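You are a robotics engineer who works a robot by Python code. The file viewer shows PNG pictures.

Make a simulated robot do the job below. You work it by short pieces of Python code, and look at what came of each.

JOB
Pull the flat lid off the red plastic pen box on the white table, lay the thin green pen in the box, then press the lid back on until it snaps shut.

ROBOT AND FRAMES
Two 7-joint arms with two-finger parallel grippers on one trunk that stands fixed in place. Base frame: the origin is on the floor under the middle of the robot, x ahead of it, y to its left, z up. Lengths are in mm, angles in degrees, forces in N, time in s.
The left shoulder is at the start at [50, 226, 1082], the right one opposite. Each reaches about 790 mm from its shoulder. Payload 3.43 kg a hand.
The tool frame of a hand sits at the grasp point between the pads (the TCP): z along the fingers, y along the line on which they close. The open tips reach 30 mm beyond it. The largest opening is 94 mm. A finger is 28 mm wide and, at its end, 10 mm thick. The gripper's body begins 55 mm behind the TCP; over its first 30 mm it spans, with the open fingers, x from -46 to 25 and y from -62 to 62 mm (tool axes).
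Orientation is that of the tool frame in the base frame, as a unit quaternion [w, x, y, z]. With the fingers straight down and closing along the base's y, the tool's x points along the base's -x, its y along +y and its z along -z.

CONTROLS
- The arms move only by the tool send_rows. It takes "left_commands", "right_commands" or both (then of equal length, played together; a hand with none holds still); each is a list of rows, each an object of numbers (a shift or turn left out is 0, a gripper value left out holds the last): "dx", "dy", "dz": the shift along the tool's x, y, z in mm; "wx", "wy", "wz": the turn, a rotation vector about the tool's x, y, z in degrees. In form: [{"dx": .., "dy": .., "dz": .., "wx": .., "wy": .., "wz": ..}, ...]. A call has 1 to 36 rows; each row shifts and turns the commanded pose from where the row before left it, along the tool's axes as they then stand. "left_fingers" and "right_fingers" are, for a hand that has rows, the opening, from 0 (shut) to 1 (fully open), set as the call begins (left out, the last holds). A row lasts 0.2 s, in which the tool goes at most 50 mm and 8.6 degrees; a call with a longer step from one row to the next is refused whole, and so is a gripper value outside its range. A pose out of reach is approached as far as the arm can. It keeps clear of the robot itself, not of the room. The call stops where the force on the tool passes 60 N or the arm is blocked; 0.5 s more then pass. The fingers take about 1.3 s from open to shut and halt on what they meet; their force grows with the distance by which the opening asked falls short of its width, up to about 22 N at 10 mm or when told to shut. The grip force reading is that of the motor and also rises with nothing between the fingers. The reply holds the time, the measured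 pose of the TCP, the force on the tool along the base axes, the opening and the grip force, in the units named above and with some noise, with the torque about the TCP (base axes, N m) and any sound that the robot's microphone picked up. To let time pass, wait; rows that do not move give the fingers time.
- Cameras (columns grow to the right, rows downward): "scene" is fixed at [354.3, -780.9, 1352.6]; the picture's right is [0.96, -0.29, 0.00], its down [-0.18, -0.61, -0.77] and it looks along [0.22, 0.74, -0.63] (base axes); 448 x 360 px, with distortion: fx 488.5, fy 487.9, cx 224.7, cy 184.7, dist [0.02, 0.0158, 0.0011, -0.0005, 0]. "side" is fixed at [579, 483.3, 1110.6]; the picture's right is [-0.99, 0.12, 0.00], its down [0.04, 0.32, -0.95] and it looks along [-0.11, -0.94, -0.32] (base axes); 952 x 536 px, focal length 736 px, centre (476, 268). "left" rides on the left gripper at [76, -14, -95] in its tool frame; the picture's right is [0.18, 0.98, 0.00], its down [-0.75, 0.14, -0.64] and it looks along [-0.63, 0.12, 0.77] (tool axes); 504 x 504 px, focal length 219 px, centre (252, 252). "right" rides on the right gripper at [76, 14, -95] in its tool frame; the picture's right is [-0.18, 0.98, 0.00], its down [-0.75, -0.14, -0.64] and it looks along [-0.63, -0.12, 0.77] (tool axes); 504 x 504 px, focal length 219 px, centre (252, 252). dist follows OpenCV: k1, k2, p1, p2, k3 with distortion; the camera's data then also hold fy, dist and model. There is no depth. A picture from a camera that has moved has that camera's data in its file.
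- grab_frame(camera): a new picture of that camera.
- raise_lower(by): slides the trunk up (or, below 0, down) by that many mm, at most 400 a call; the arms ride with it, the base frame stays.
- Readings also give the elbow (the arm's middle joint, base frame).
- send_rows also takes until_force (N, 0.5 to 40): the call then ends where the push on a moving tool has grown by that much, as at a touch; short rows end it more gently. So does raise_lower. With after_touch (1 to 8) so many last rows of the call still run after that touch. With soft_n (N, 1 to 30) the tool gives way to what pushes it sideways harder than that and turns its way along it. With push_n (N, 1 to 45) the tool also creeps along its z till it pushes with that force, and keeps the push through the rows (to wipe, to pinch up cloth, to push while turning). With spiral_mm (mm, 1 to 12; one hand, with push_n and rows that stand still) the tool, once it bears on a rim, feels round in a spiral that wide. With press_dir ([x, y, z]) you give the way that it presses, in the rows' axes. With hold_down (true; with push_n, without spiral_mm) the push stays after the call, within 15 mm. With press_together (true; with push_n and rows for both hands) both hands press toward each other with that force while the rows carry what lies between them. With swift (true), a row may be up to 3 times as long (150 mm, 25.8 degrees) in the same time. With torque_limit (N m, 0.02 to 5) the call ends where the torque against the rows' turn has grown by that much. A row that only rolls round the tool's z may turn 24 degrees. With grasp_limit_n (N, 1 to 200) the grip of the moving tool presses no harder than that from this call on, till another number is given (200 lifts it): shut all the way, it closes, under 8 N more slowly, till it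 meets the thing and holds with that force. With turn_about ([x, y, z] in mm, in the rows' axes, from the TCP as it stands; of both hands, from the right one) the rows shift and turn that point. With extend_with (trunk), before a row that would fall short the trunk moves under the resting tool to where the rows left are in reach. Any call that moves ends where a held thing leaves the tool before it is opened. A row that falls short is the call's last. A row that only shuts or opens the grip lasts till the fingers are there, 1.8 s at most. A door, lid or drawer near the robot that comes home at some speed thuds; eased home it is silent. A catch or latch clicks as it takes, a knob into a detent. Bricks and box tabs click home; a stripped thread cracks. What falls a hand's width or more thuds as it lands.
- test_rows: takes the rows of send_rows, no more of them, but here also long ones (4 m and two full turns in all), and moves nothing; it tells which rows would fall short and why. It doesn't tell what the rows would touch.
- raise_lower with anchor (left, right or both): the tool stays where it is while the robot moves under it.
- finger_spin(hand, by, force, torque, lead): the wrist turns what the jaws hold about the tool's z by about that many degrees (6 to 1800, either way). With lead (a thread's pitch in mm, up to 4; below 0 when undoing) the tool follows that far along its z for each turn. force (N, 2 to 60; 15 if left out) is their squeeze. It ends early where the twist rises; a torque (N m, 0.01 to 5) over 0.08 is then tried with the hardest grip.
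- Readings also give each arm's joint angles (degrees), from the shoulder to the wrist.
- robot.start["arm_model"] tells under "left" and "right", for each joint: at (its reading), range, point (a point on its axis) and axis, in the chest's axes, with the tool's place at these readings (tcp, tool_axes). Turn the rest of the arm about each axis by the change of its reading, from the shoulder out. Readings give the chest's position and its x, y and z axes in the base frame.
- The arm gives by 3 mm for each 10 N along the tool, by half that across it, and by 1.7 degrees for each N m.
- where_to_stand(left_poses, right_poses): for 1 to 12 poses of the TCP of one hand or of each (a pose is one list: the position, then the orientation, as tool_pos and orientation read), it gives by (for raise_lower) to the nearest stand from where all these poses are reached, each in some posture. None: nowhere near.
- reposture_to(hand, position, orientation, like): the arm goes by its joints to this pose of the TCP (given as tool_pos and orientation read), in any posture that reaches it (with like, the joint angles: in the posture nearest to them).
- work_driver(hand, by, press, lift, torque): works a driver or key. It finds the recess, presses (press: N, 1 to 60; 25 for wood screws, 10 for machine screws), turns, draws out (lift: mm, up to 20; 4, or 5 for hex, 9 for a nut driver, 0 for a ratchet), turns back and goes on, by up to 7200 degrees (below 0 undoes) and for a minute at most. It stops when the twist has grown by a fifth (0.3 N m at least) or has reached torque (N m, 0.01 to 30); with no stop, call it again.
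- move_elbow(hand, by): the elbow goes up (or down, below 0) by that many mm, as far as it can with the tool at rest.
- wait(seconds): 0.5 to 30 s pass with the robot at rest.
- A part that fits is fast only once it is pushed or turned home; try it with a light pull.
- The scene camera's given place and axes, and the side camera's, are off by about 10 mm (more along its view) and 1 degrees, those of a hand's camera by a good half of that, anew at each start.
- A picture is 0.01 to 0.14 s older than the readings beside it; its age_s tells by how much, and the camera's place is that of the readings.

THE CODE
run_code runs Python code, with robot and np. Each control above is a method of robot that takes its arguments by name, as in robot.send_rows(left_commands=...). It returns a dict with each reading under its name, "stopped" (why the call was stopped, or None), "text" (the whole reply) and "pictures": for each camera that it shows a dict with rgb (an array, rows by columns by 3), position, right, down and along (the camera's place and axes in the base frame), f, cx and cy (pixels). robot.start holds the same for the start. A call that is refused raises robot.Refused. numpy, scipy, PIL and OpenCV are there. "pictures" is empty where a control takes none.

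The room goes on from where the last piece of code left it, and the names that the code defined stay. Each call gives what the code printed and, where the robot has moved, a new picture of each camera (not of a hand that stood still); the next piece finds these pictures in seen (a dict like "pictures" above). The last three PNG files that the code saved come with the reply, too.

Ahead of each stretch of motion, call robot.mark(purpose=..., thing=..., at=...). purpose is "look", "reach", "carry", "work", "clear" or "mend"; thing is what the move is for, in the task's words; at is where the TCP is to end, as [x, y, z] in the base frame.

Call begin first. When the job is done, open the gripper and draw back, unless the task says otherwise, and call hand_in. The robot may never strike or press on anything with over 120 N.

Request:
begin()

```text
The code runs in /workdir/runs/start0.
time: 0.0
left_tool_pos: [449.0, -28.6, 982.2]
left_orientation: [-0.001, -0.001, 1.0, 0.0]
left_ft_force: [0.1, -0.3, 0.8]
left_ft_torque: [0.01, 0.0, 0.0]
left_finger_gap: 94.4
left_finger_force: 0.0
left_joint angles: [86.2, 4.6, -67.8, 80.7, 82.3, -110.9, 74.0]
left_elbow: [355.8, 231.2, 1069.2]
right_tool_pos: [282.5, -379.7, 960.2]
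right_orientation: [0.001, 0.001, 1.0, 0.0]
right_ft_force: [0.0, -1.0, -1.4]
right_ft_torque: [0.0, 0.04, -0.01]
right_finger_gap: 94.2
right_finger_force: 0.1
right_joint angles: [19.9, 118.1, -19.7, 130.5, 112.1, -75.1, 28.1]
right_elbow: [20.7, -495.7, 1219.4]
trunk travel left (down, up): [-110.0, 157.0]
chest position: [0.6, -0.2, 1082.1]
chest axes: [[1.0, -0.0002, 0.0], [0.0002, 1.0, 0.0], [0.0, 0.0, 1.0]]
at 0 s; pictures: scene, right, left, side
```

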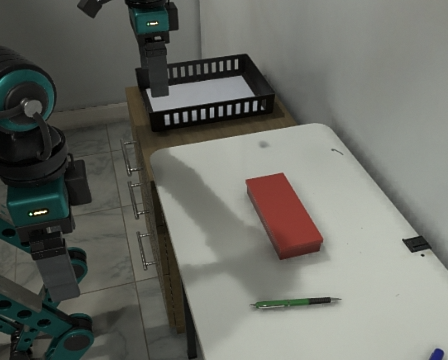

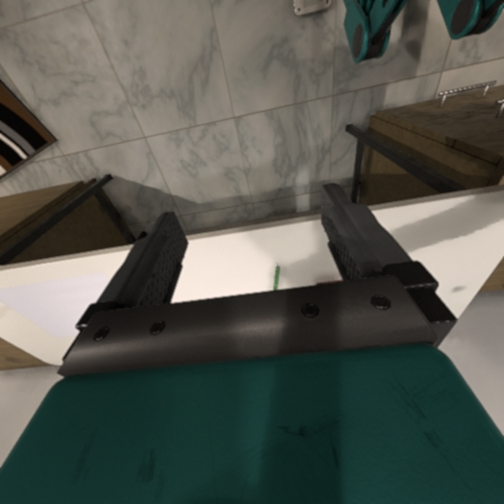

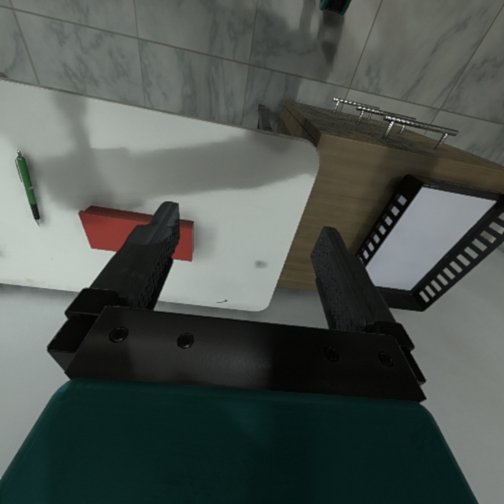

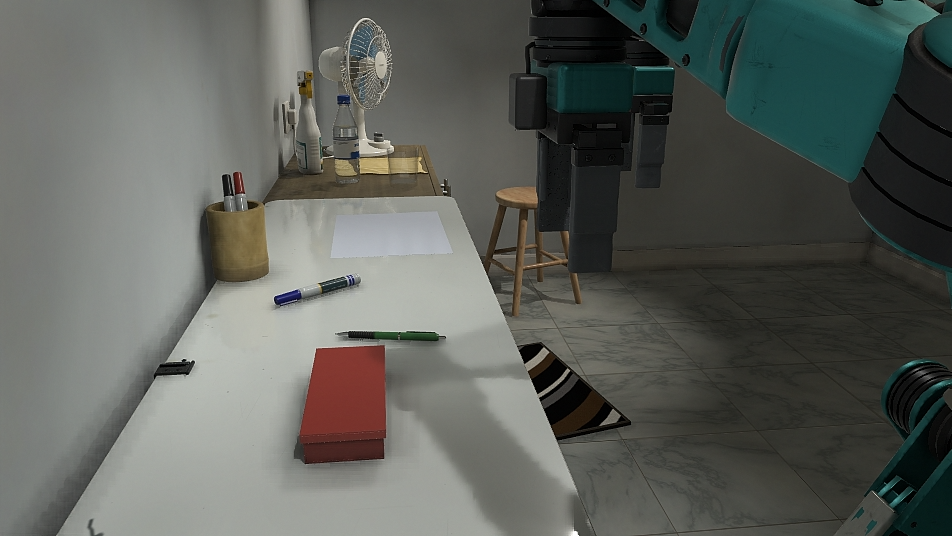

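```python
from PIL import Image
import cv2
S=robot.start
print(S.keys())
for k,p in S['pictures'].items():
    print(k,{a:b for a,b in p.items() if a!='rgb'})
def crop(p,box,s,name):
    im=Image.fromarray(p['rgb']).crop(box)
    im=im.resize((im.width*s,im.height*s),Image.BICUBIC); im.save(name)
P=S['pictures']
crop(P['side'],(280,315,460,475),6,'a.png')
crop(P['scene'],(230,160,360,320),6,'b.png')
crop(P['left'],(0,130,220,280),5,'c.png')
print(S['arm_model'])
```

```text
dict_keys(['stopped', 'text', 'time', 'left_tool_pos', 'left_orientation', 'left_ft_force', 'left_ft_torque', 'left_finger_gap', 'left_finger_force', 'left_joint angles', 'left_elbow', 'right_tool_pos', 'right_orientation', 'right_ft_force', 'right_ft_torque', 'right_finger_gap', 'right_finger_force', 'right_joint angles', 'right_elbow', 'trunk travel left (down, up)', 'chest position', 'chest axes', 'pictures', 'arm_model'])
scene {'position': array([ 354.3, -780.9, 1352.6]), 'right': array([ 0.9575, -0.2886,  0.    ]), 'down': array([-0.183 , -0.6072, -0.7732]), 'along': array([ 0.2231,  0.7403, -0.6342]), 'f': 488.5, 'cx': 224.7, 'cy': 184.7, 'fy': 487.9, 'dist': array([ 0.02  ,  0.0158,  0.0011, -0.0005,  0.    ]), 'model': 'radial', 'age_s': 0.054}
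right {'position': array([ 205.8, -363.6, 1056.1]), 'right': array([1.870e-01, 9.823e-01, 2.000e-04]), 'down': array([ 0.7522, -0.1433,  0.6431]), 'along': array([ 0.6318, -0.12  , -0.7658]), 'f': 219.1, 'cx': 252.0, 'cy': 252.0, 'age_s': 0.05}
left {'position': array([ 373.2,  -40.9, 1077.7]), 'right': array([-1.844e-01,  9.829e-01, -3.000e-04]), 'down': array([0.7536, 0.1416, 0.6419]), 'along': array([ 0.631 ,  0.1182, -0.7668]), 'f': 219.1, 'cx': 252.0, 'cy': 252.0, 'age_s': 0.044}
side {'position': array([ 579. ,  483.3, 1110.6]), 'right': array([-0.9929,  0.119 ,  0.    ]), 'down': array([ 0.0379,  0.3166, -0.9478]), 'along': array([-0.1128, -0.9411, -0.3188]), 'f': 736.3, 'cx': 476.0, 'cy': 268.0, 'age_s': 0.073}
{'left': {'at': [86.21, 4.57, -67.77, 80.7, 82.3, -110.93, 74.05], 'range': [[-66.0, 170.0], [-23.0, 147.0], [-147.0, 147.0], [2.0, 144.0], [-164.0, 164.0], [-115.0, 115.0], [-172.0, 172.0]], 'point': [[50.0, 161.2, 0.0], [50.0, 225.6, 0.0], [140.7, 232.9, -6.0], [354.1, 231.4, -12.6], [397.7, 151.5, 18.5], [449.3, -28.0, 89.9], [449.3, -28.0, 34.9]], 'axis': [[0.0, -1.0, 0.0], [0.0661, 0.0, 0.9978], [-0.9946, -0.0796, 0.0659], [-0.0311, -0.3772, -0.9256], [-0.2581, 0.8977, -0.3571], [-0.9611, -0.2762, 0.0001], [0.0001, -0.0001, 1.0]], 'slides': [False, False, False, False, False, False, False], 'tcp': [449.3, -28.0, -100.1], 'tool_axes': [[-1.0, -0.0014, 0.0001], [-0.0014, 1.0, 0.0001], [-0.0001, 0.0001, -1.0]]}, 'right': {'at': [19.95, 118.14, -19.7, 130.54, 112.08, -75.11, 28.06], 'range': [[-66.0, 170.0], [-23.0, 147.0], [-147.0, 147.0], [2.0, 144.0], [-164.0, 164.0], [-115.0, 115.0], [-172.0, 172.0]], 'point': [[50.0, -161.2, 0.0], [50.0, -225.6, 0.0], [35.3, -306.0, 40.4], [20.9, -496.7, 135.5], [111.6, -469.6, 118.7], [282.4, -379.2, 67.4], [282.4,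 -379.2, 12.4]], 'axis': [[0.0, -1.0, 0.0], [-0.94, 0.0, -0.3411], [-0.1609, -0.8818, 0.4433], [0.0336, 0.444, 0.8954], [0.8542, 0.4524, -0.2564], [0.4682, -0.8836, 0.0007], [0.0009, -0.0004, -1.0]], 'slides': [False, False, False, False, False, False, False], 'tcp': [282.5, -379.2, -122.6], 'tool_axes': [[-1.0, 0.0025, -0.0009], [0.0025, 1.0, -0.0004], [0.0009, -0.0004, -1.0]]}}
at 0 s; pictures: a.png, b.png, c.png
```

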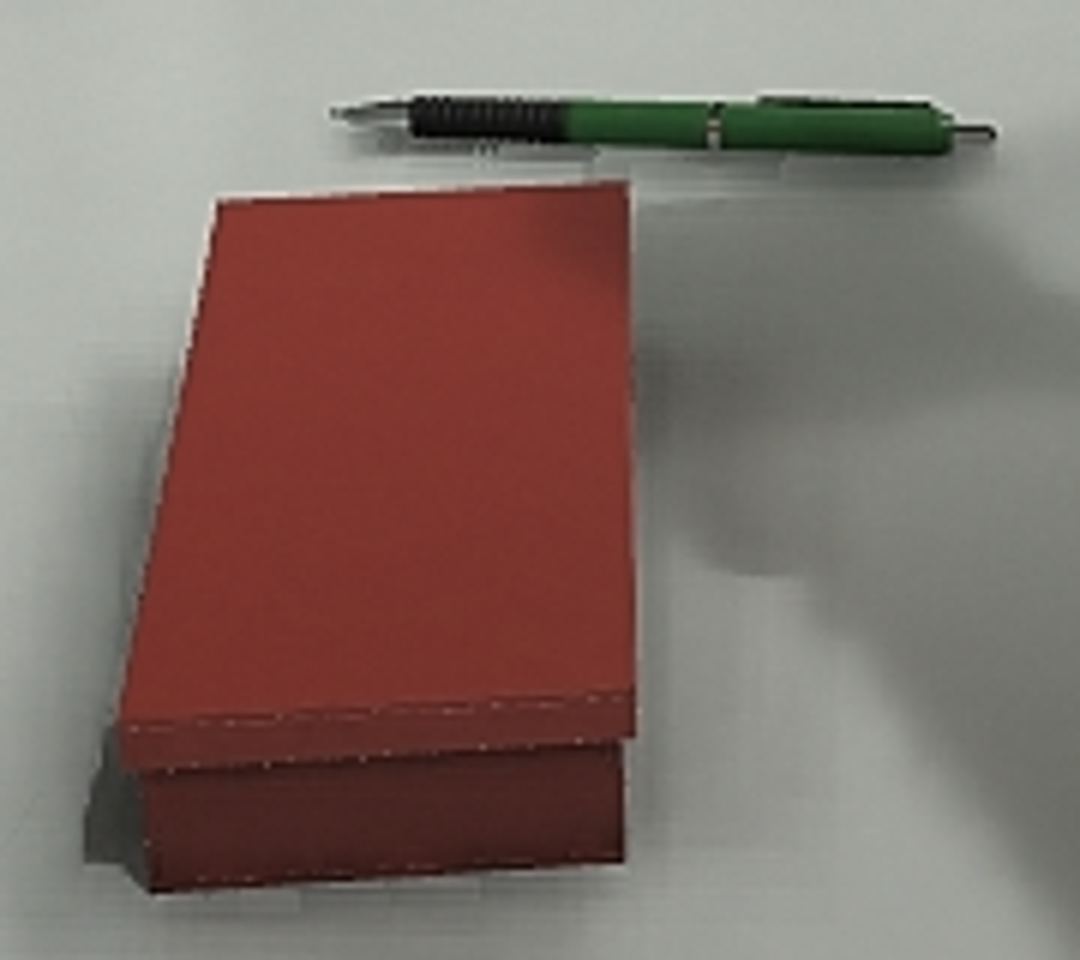

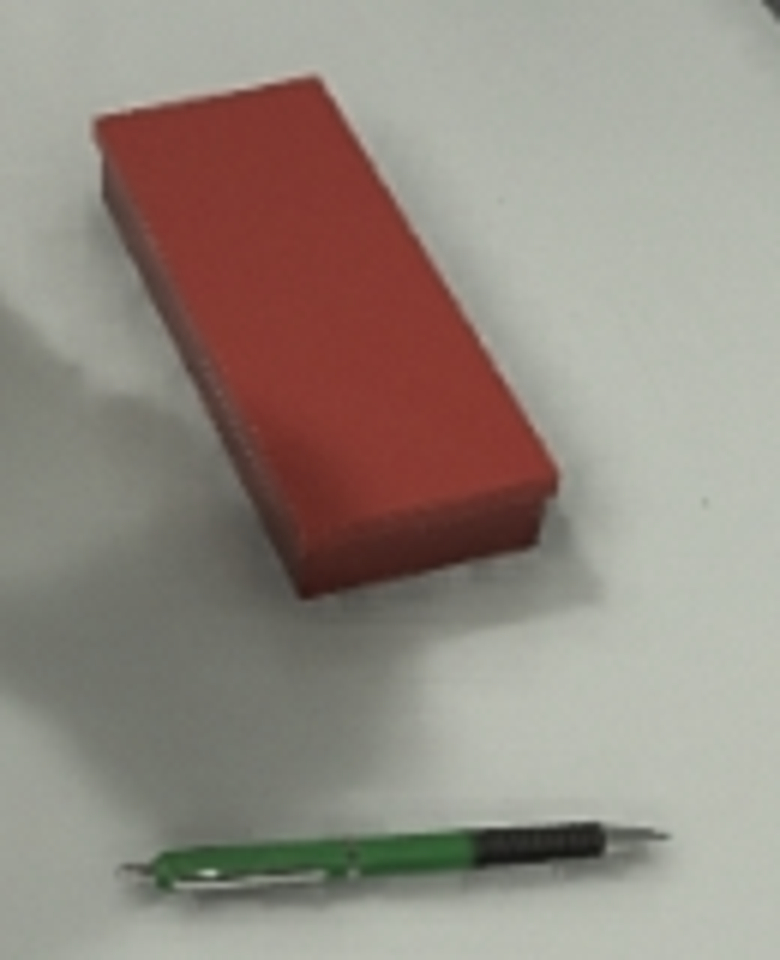

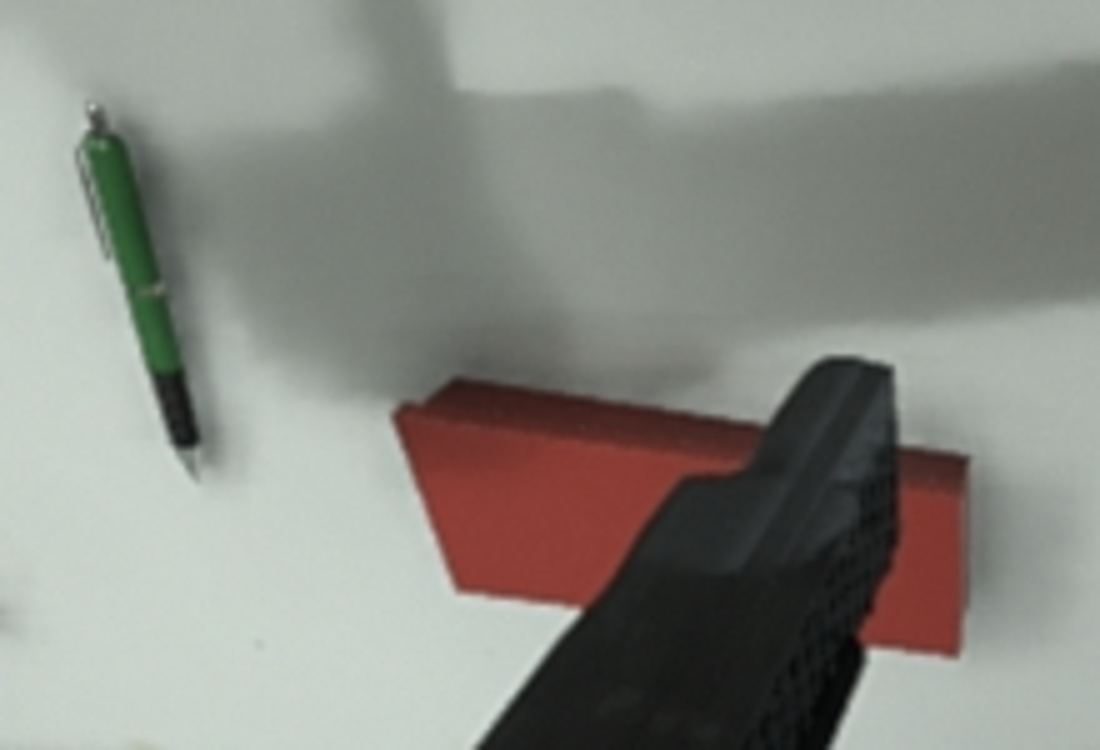

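```python
from scipy.spatial.transform import Rotation as Rot, Slerp
from scipy.optimize import least_squares
def camR(p): 
    M=np.array([p['right'],p['down'],p['along']]).T
    u,s,vt=np.linalg.svd(M); return u@vt
def proj(p,X,d=None):
    R=camR(p); c=np.array(p['position'],float)
    if d is not None:
        c=c+R@d[:3]; R=R@Rot.from_rotvec(np.radians(d[3:])).as_matrix()
    q=(np.atleast_2d(X)-c)@R
    x=q[:,0]/q[:,2]; y=q[:,1]/q[:,2]
    if 'dist' in p:
        k1,k2,p1,p2,k3=p['dist']; r2=x*x+y*y; g=1+k1*r2+k2*r2*r2
        x,y=x*g+2*p1*x*y+p2*(r2+2*x*x), y*g+p1*(r2+2*y*y)+2*p2*x*y
    return np.c_[p['cx']+p['f']*x,p['cy']+p.get('fy',p['f'])*y]
org={'side':(280,315,6),'scene':(230,160,6),'left':(0,130,5)}
F={'A':dict(side=(628,182),scene=(303,540),left=(393,415)),
'B':dict(side=(218,202),scene=(558,472),left=(457,590)),
'C':dict(side=(120,720),scene=(318,75),left=(960,657)),
'D':dict(side=(635,688),scene=(94,120),left=(965,497)),
'Ab':dict(scene=(303,600),left=(457,378)),
'Db':dict(side=(624,860),left=(970,457)),
'tip':dict(side=(330,112),scene=(672,835),left=(198,485)),
'btn':dict(side=(997,132),scene=(118,871),left=(93,103)),
'ring':dict(side=(714,126),scene=(353,857),left=(150,290))}
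def px(c,v): o=org[c]; return np.array([o[0]+v[0]/o[2],o[1]+v[1]/o[2]])
for k,ob in F.items():
    r=least_squares(lambda X:np.concatenate([proj(P[c],X)[0]-px(c,v) for c,v in ob.items()]),[600,-200,750])
    print(k,r.x.round(1),r.fun.round(1))
for c in P: Image.fromarray(P[c]['rgb']).save(f'start_{c}.png')
crop(P['right'],(150,170,400,330),5,'a.png')
crop(P['scene'],(0,0,448,360),3,'b.png')
crop(P['left'],(0,0,504,504),2,'c.png')
```

```text
A [ 594.9 -281.4  765.6] [-3.7 -1.3 -2.8  0.1  0.3 -3. ]
B [ 669.7 -281.   766.3] [-3.1 -1.7 -3.4  1.4  0.4 -1.8]
C [667.9 -99.  766.5] [-3.1 -1.9 -4.9  2.8  1.6 -2. ]
D [593.  -98.1 766.7] [-3.2 -1.7 -4.4  1.9  1.8 -2.3]
Ab [ 602.5 -279.6  737.1] [-0.1  0.1 -0.   0.2]
Db [ 594.6 -102.3  734.4] [-1.7 -1.3  2.  -3.8]
tip [ 658.3 -382.   739.3] [-3.8 -1.1 -2.7  0.3 -0.5 -2.8]
btn [ 520.4 -352.8  740.7] [-3.5 -1.4 -1.6 -0.   0.9 -2.8]
ring [ 578.9 -364.2  739.5] [-4.  -0.9 -2.1 -0.4 -0.  -3.4]
at 0 s; pictures: a.png, b.png, c.png
```

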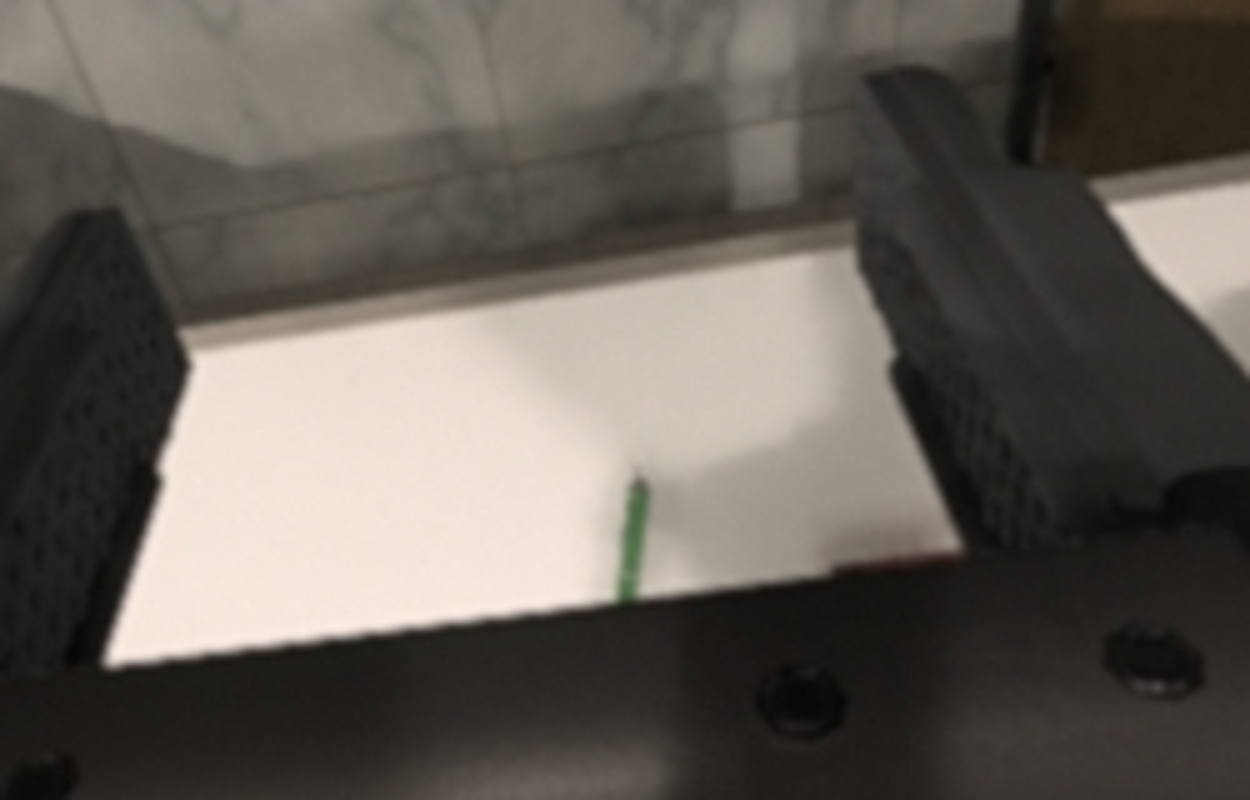

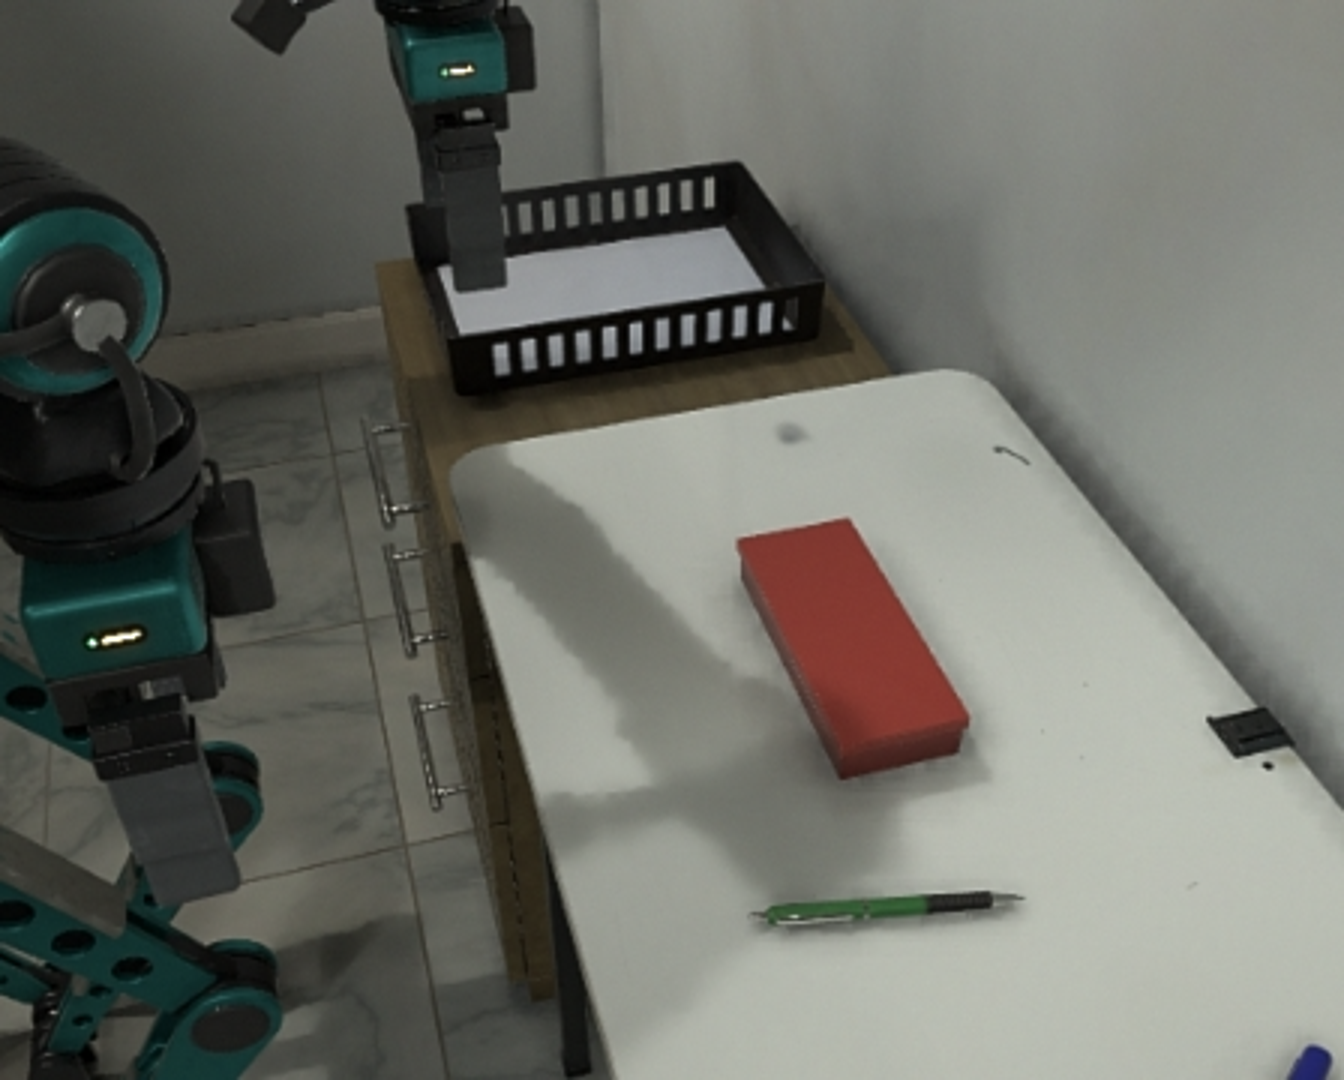

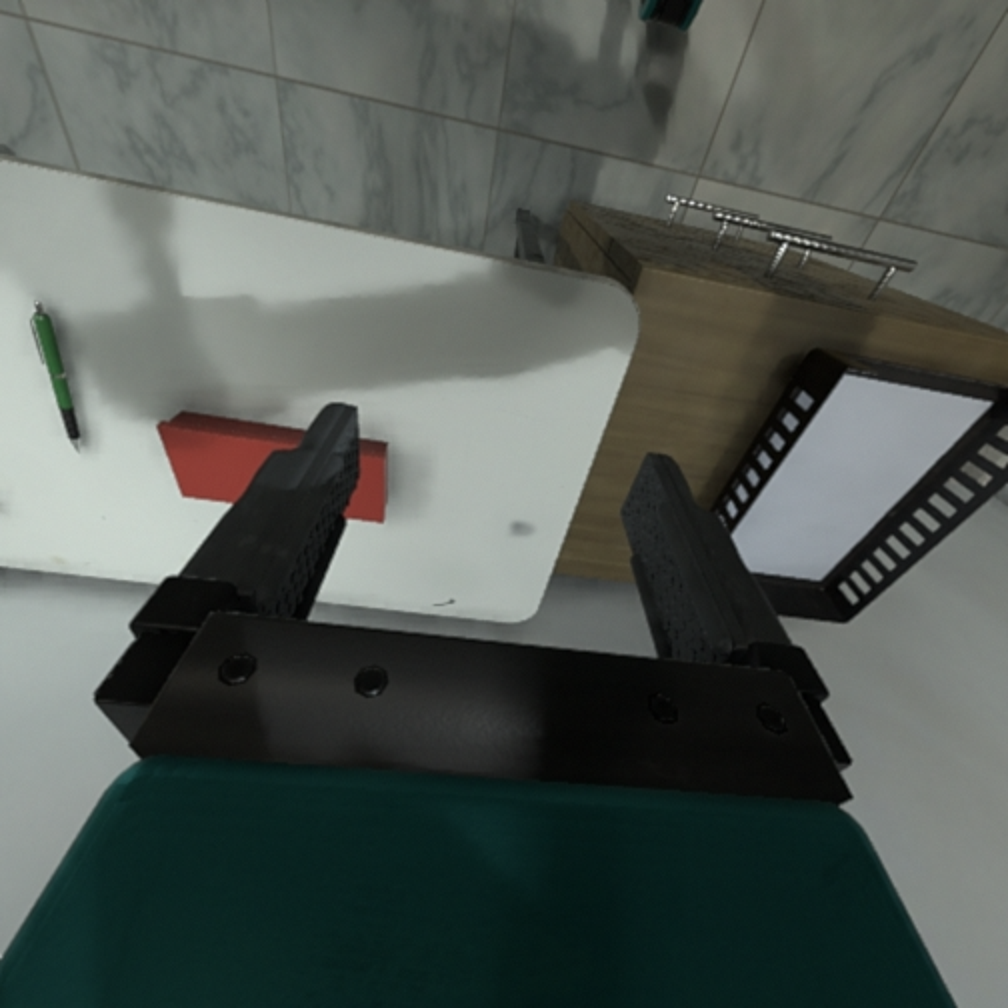

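```python
def q2R(q): return Rot.from_quat([q[1],q[2],q[3],q[0]])
def R2q(R): x,y,z,w=R.as_quat(); return [float(w),float(x),float(y),float(z)]
def down(az):  # tool x at azimuth az, fingers down
    a=np.radians(az); x=np.array([np.cos(a),np.sin(a),0]); z=np.array([0,0,-1.]); return Rot.from_matrix(np.c_[x,np.cross(z,x),z])
def horiz(az,tilt=0): # tool z at azimuth az, tilted below level, camera up
    a=np.radians(az);t=np.radians(tilt); z=np.array([np.cos(a)*np.cos(t),np.sin(a)*np.cos(t),-np.sin(t)]); x=np.array([np.cos(a)*np.sin(t),np.sin(a)*np.sin(t),np.cos(t)]); return Rot.from_matrix(np.c_[x,np.cross(z,x),z])
def pose(p,R): return [float(v) for v in p]+R2q(R)
def onplane(p,uv,z,d=None):
    r=least_squares(lambda X:proj(p,[X[0],X[1],z],d)[0]-np.array(uv),[550,-200]); return np.r_[r.x,z]
for n,uv in dict(e1=(460,540),e2=(610,1078),c=(480,448),c2=(950,370),clip=(1240,730),marker=(1310,1055)).items():
    print(n,onplane(P['scene'],np.array(uv)/3,734).round())
for n,uv in dict(e1=(575,520),e2=(490,280),m1=(275,301),m2=(360,280),pap=(330,257),pap2=(452,253),cup=(242,275),w=(60,530)).items():
    print(n,onplane(P['side'],uv,734).round())
for k,ob in dict(tray1=dict(scene=(450/3,338/3),left=(815/2,350/2)),tray2=dict(scene=(408/3,206/3),left=(1004/2,392/2)),cab=dict(scene=(378/3,263/3),left=(1008/2,340/2))).items():
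    r=least_squares(lambda X:np.concatenate([proj(P[c],X)[0]-np.array(v) for c,v in ob.items()]),[600,100,750]); print(k,r.x.round(),r.fun.round(1))
for ps in ([pose([631,-190,788],down(270))],[pose([631,-190,788],down(270)),pose([631,-190,850],down(270)),pose([585,-366,765],down(168)),pose([631,-190,768],down(270)),pose([520,-190,766],down(270))],[pose([640,-190,768],down(270)),pose([640,-190,850],down(270))]):
    print(robot.where_to_stand(right_poses=ps)['text'])
print(robot.where_to_stand(left_poses=[pose([560,-90,810],horiz(-90))])['text'])
crop(P['side'],(490,40,700,290),4,'a.png')
```

```text
e1 [438.  -3. 734.]
e2 [ 433. -416.  734.]
c [472.  99. 734.]
c2 [845.  97. 734.]
clip [ 839. -307.  734.]
marker [ 750. -498.  734.]
e1 [442.   5. 734.]
e2 [ 431. -569.  734.]
m1 [ 746. -517.  734.]
m2 [ 629. -592.  734.]
pap [ 682. -715.  734.]
pap2 [ 477. -713.  734.]
cup [ 812. -638.  734.]
w [844. -31. 734.]
tray1 [456. 212. 755.] [-6.7  3.6 -0.4  4.6]
tray2 [440. 289. 827.] [-8.1  5.5 -0.2  5. ]
cab [420. 332. 766.] [-5.9  2.4 -0.5  3.3]
by: None
by: None
by: None
by: -100.0
at 0 s; pictures: scene, side, a.png
```

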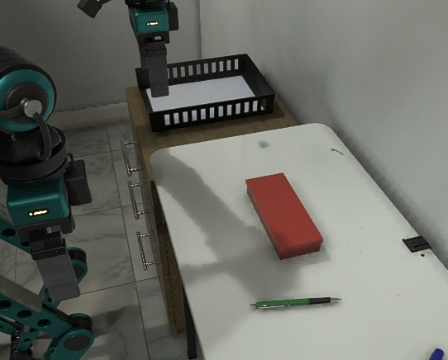

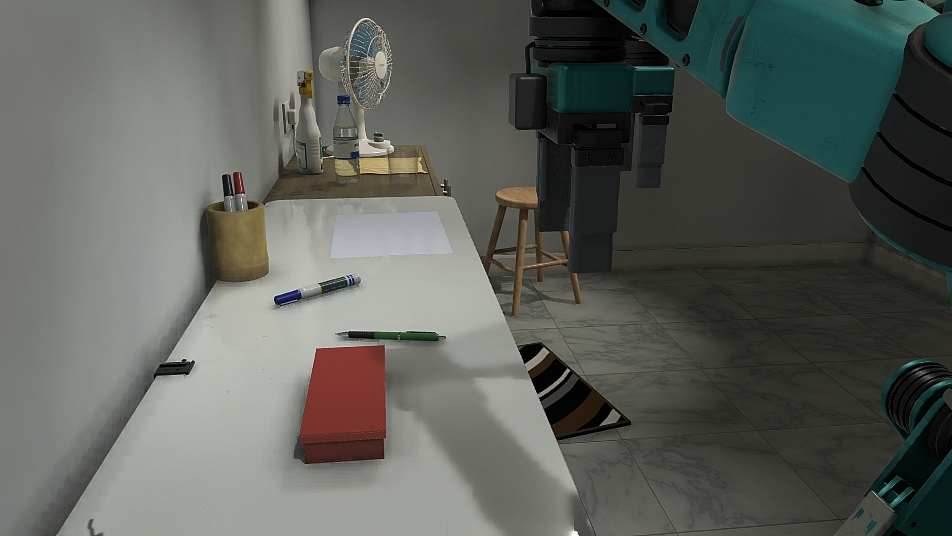

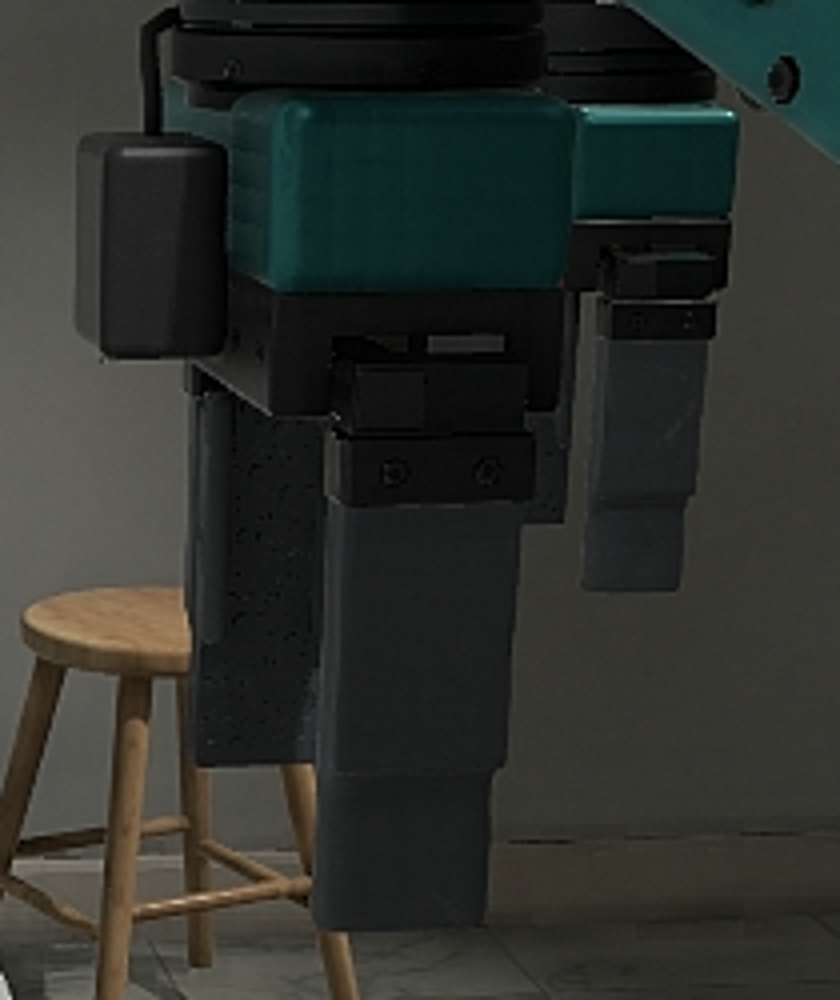

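```python
AM=S['arm_model']
def fk(hand,q,chest=(0.6,-0.2,1082.1),allp=False):
    m=AM[hand]; R=np.eye(3); t=np.zeros(3); pts=[]
    for i in range(7):
        a=np.array(m['axis'][i]); a/=np.linalg.norm(a); p=np.array(m['point'][i])
        pts.append(R@p+t+chest)
        Ri=Rot.from_rotvec(a*np.radians(q[i]-m['at'][i])).as_matrix()
        t=t+R@(p-Ri@p); R=R@Ri
    out=(R@np.array(m['tcp'])+t+chest, Rot.from_matrix(R@np.array(m['tool_axes']).T))
    return out+(pts,) if allp else out
for j4 in (2,10,20,30,40,50):
    q=list(AM['right']['at']); q[3]=j4; pts=fk('right',q,allp=True)[2]; print(j4,np.linalg.norm(pts[5]-pts[1]))
def row(p0,R0,p1,R1):
    d=R0.inv().apply(np.array(p1,float)-p0); w=np.degrees((R0.inv()*R1).as_rotvec())
    return dict(zip(['dx','dy','dz','wx','wy','wz'],map(float,np.r_[d,w])))
last=S
def cur(h): return np.array(last[h+'_tool_pos'],float),q2R(last[h+'_orientation'])
def rows_of(h,ws,start=None):
    p,R=start or cur(h); out=[]
    for p1,R1 in ws: out.append(row(p,R,p1,R1)); p,R=np.array(p1,float),R1
    return out
for x in (590,600,610,620,631):
    print(x,robot.test_rows(right_commands=rows_of('right',[([x,-190,788],down(270))]))['text'])
    print(robot.where_to_stand(right_poses=[pose([x,-190,788],down(270))])['text'])
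```

```text
2 598.3999877296399
10 599.0094143433033
20 595.6694277900303
30 587.7972830634315
40 575.4529429377351
50 558.7304410328137
590 every row is in reach
by: -100.0
600 every row is in reach
by: -100.0
610 every row is in reach
by: -100.0
620 every row is in reach
by: None
631 every row is in reach
by: None
at 0 s; pictures: scene, side
```

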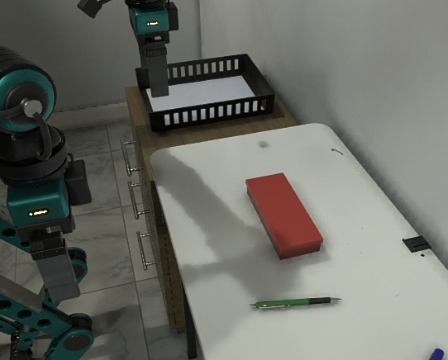

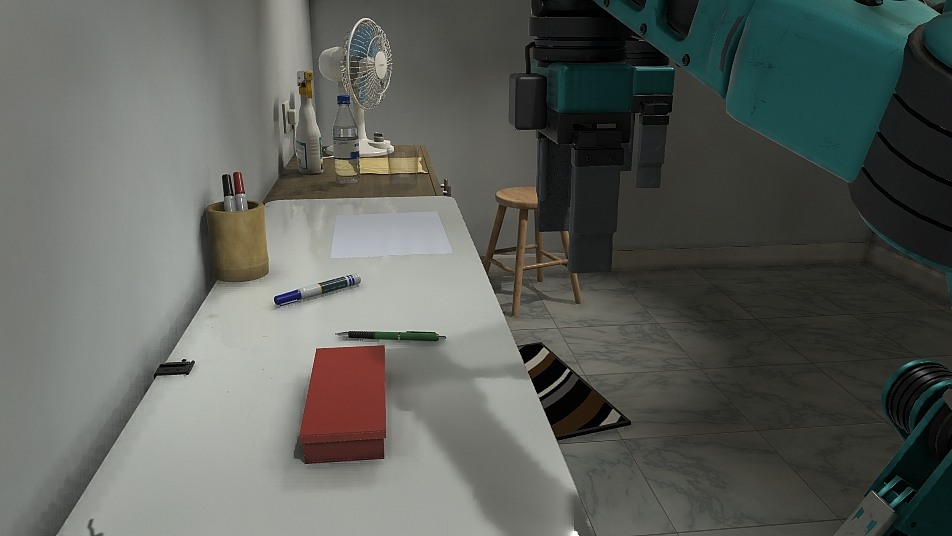

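```python
from scipy.ndimage import gaussian_filter1d
def dense(start,ws,blend=0,vmax=42,wmax=7.8):
    ps=[start[0]]+[np.array(w[0],float) for w in ws]; Rs=[start[1]]+[w[1] for w in ws]
    T=[0]
    for i in range(len(ws)):
        T.append(T[-1]+max(np.linalg.norm(ps[i+1]-ps[i])/vmax,np.degrees((Rs[i].inv()*Rs[i+1]).magnitude())/wmax,1e-3))
    t=np.linspace(0,T[-1],600)
    pp=np.c_[[np.interp(t,T,np.array(ps)[:,k]) for k in range(3)]].T
    qq=Slerp(T,Rot.concatenate(Rs))(t).as_quat()
    for i in range(1,len(qq)):
        if qq[i]@qq[i-1]<0: qq[i]*=-1
    A=np.c_[pp,qq]
    if blend>0:
        B=np.r_[2*A[0]-A[:0:-1],A,2*A[-1]-A[-2::-1]]
        A=gaussian_filter1d(B,blend/t[1],axis=0)[599:1199]
    return A,T[-1]
def path(start,ws,n=None,blend=0,vmax=42,wmax=7.8,ramp=2):
    A,T=dense(start,ws,blend,vmax,wmax)
    n=n or int(np.ceil(T+ramp))
    i=np.arange(n)+0.5; v=np.minimum(1,np.minimum(i,n-i)/max(ramp,0.5)); s=np.cumsum(v)/v.sum()
    B=np.c_[[np.interp(s,np.linspace(0,1,600),A[:,k]) for k in range(7)]].T
    return [(b[:3],Rot.from_quat(b[3:])) for b in B]
LOG=[]
def show(r,hs=('left','right')):
    global last
    last=r; LOG.append(r); print(r['text'])
def go(h,ws,start=None,kw={},**a):
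    st=start or cur(h)
    r=robot.send_rows(**{h+'_commands':rows_of(h,path(st,ws,**a),st)},**kw); show(r); return r
SH={}
def snap(name,cams=('scene','side','left','right'),n=4):
    d={}
    for c in cams:
        fr=[robot.grab_frame(camera=c)['pictures'][c] for _ in range(n)]
        p=dict(fr[-1]); p['rgb']=np.mean([f['rgb'] for f in fr],axis=0).round().astype(np.uint8)
        for k in ('position','right','down','along'): p[k]=np.mean([f[k] for f in fr],axis=0)
        d[c]=p
    d['L']=cur('left'); d['R']=cur('right'); d['r']=last; SH[name]=d; return d
SH['s0']=dict(P,L=cur('left'),R=cur('right'),r=S)
robot.mark(purpose='reach',thing='flat lid of the red pen box',at=[631,-190,788])
show(robot.raise_lower(by=-100))
go('right',[([600,-205,850],down(268)),([631,-190,825],down(270.5))],blend=0.6)
```

```text
time: 1.7
left_tool_pos: [450.2, -27.6, 883.4]
left_orientation: [-0.001, -0.001, 1.0, 0.0]
left_ft_force: [-0.3, 0.3, -1.5]
left_ft_torque: [0.01, 0.02, -0.01]
left_finger_gap: 94.4
left_finger_force: 0.1
left_joint angles: [86.3, 4.6, -67.7, 80.7, 82.4, -111.0, 74.1]
left_elbow: [352.8, 232.4, 970.9]
right_tool_pos: [283.1, -379.7, 860.3]
right_orientation: [0.001, 0.001, 1.0, 0.0]
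right_ft_force: [0.3, -0.2, -0.2]
right_ft_torque: [0.02, 0.01, -0.02]
right_finger_gap: 94.2
right_finger_force: 0.0
right_joint angles: [20.1, 118.3, -19.7, 130.6, 112.3, -75.1, 28.0]
right_elbow: [21.6, -496.3, 1116.2]
trunk travel left (down, up): [-10.0, 257.0]
chest position: [0.4, 0.6, 981.1]
chest axes: [[1.0, 0.0, 0.0], [0.0, 1.0, 0.0], [0.0, 0.0, 1.0]]
time: 7.5
left_tool_pos: [449.3, -27.2, 882.8]
left_orientation: [-0.001, -0.001, 1.0, 0.0]
left_ft_force: [0.3, -0.8, -0.6]
left_ft_torque: [0.01, 0.0, 0.01]
left_finger_gap: 94.4
left_finger_force: 0.0
left_joint angles: [86.3, 4.6, -67.7, 80.7, 82.3, -111.0, 74.1]
left_elbow: [352.8, 232.4, 970.9]
right_tool_pos: [629.5, -189.9, 823.5]
right_orientation: [0.002, 0.71, -0.704, -0.002]
right_ft_force: [0.3, -0.5, 0.1]
right_ft_torque: [0.02, 0.01, 0.02]
right_finger_gap: 94.2
right_finger_force: 0.0
right_joint angles: [93.5, 13.3, -91.2, 34.3, 92.3, -92.8, -69.5]
right_elbow: [351.2, -274.6, 998.6]
right joints allow a turn about the tool's z of: [240.0, -100.0]
trunk travel left (down, up): [-10.0, 257.0]
chest position: [0.4, 0.6, 981.0]
chest axes: [[1.0, 0.0, 0.0], [0.0, 1.0, 0.0001], [0.0, -0.0001, 1.0]]
at 7 s; pictures: scene, right, left, side
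```

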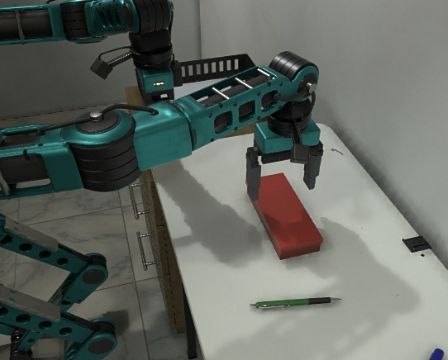

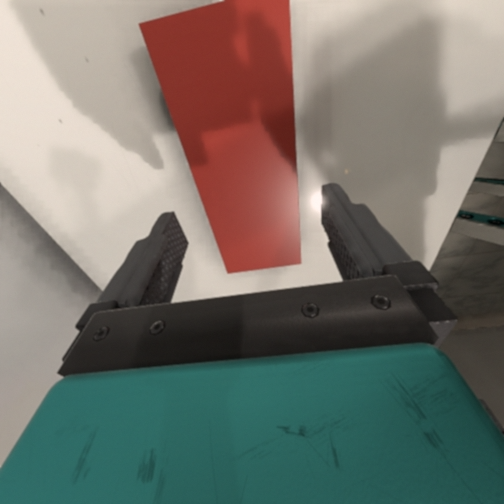

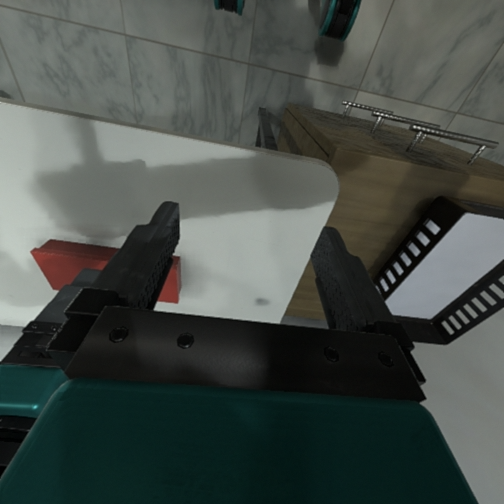

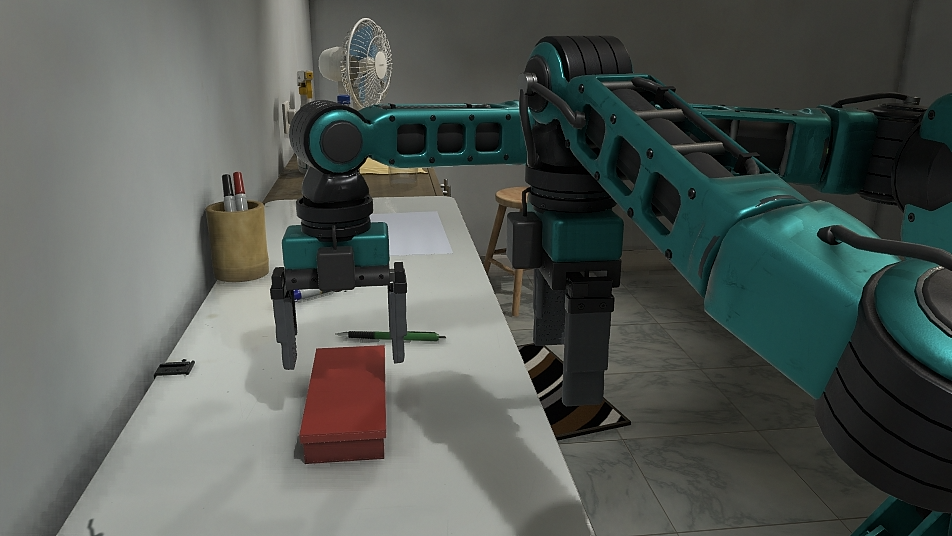

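```python
d=snap('s1')
from PIL import ImageDraw
def tips(pr,gap=94.2,th=10,w=14,zt=30):
    p,R=pr; out=[]
    for s in (1,-1):
        out.append(p+R.apply([[w,s*gap/2,zt],[-w,s*gap/2,zt],[-w,s*(gap/2+th),zt],[w,s*(gap/2+th),zt]]))
    return out
def over(p,box,s,name,polys=[],dd=None,gamma=1):
    a=(255*(p['rgb']/255.)**gamma).astype(np.uint8)
    im=Image.fromarray(a).crop(box); im=im.resize((im.width*s,im.height*s),Image.BICUBIC); D=ImageDraw.Draw(im)
    for pl in polys:
        uv=(proj(p,pl,dd)-box[:2])*s; pts=[tuple(u) for u in uv]
        if len(pts)==1: x,y=pts[0]; D.ellipse([x-3,y-3,x+3,y+3],outline=(255,255,0))
        else: D.line(pts+[pts[0]],fill=(255,255,0))
    im.save(name)
over(d['side'],(260,300,420,400),8,'a.png',tips(d['R']),gamma=.7)
over(d['scene'],(235,140,335,220),12,'b.png',tips(d['R']),gamma=.7)
over(d['right'],(120,0,380,290),4,'c.png',tips(d['R']),gamma=.8)
```

```text
at 7 s; pictures: a.png, b.png, c.png
```

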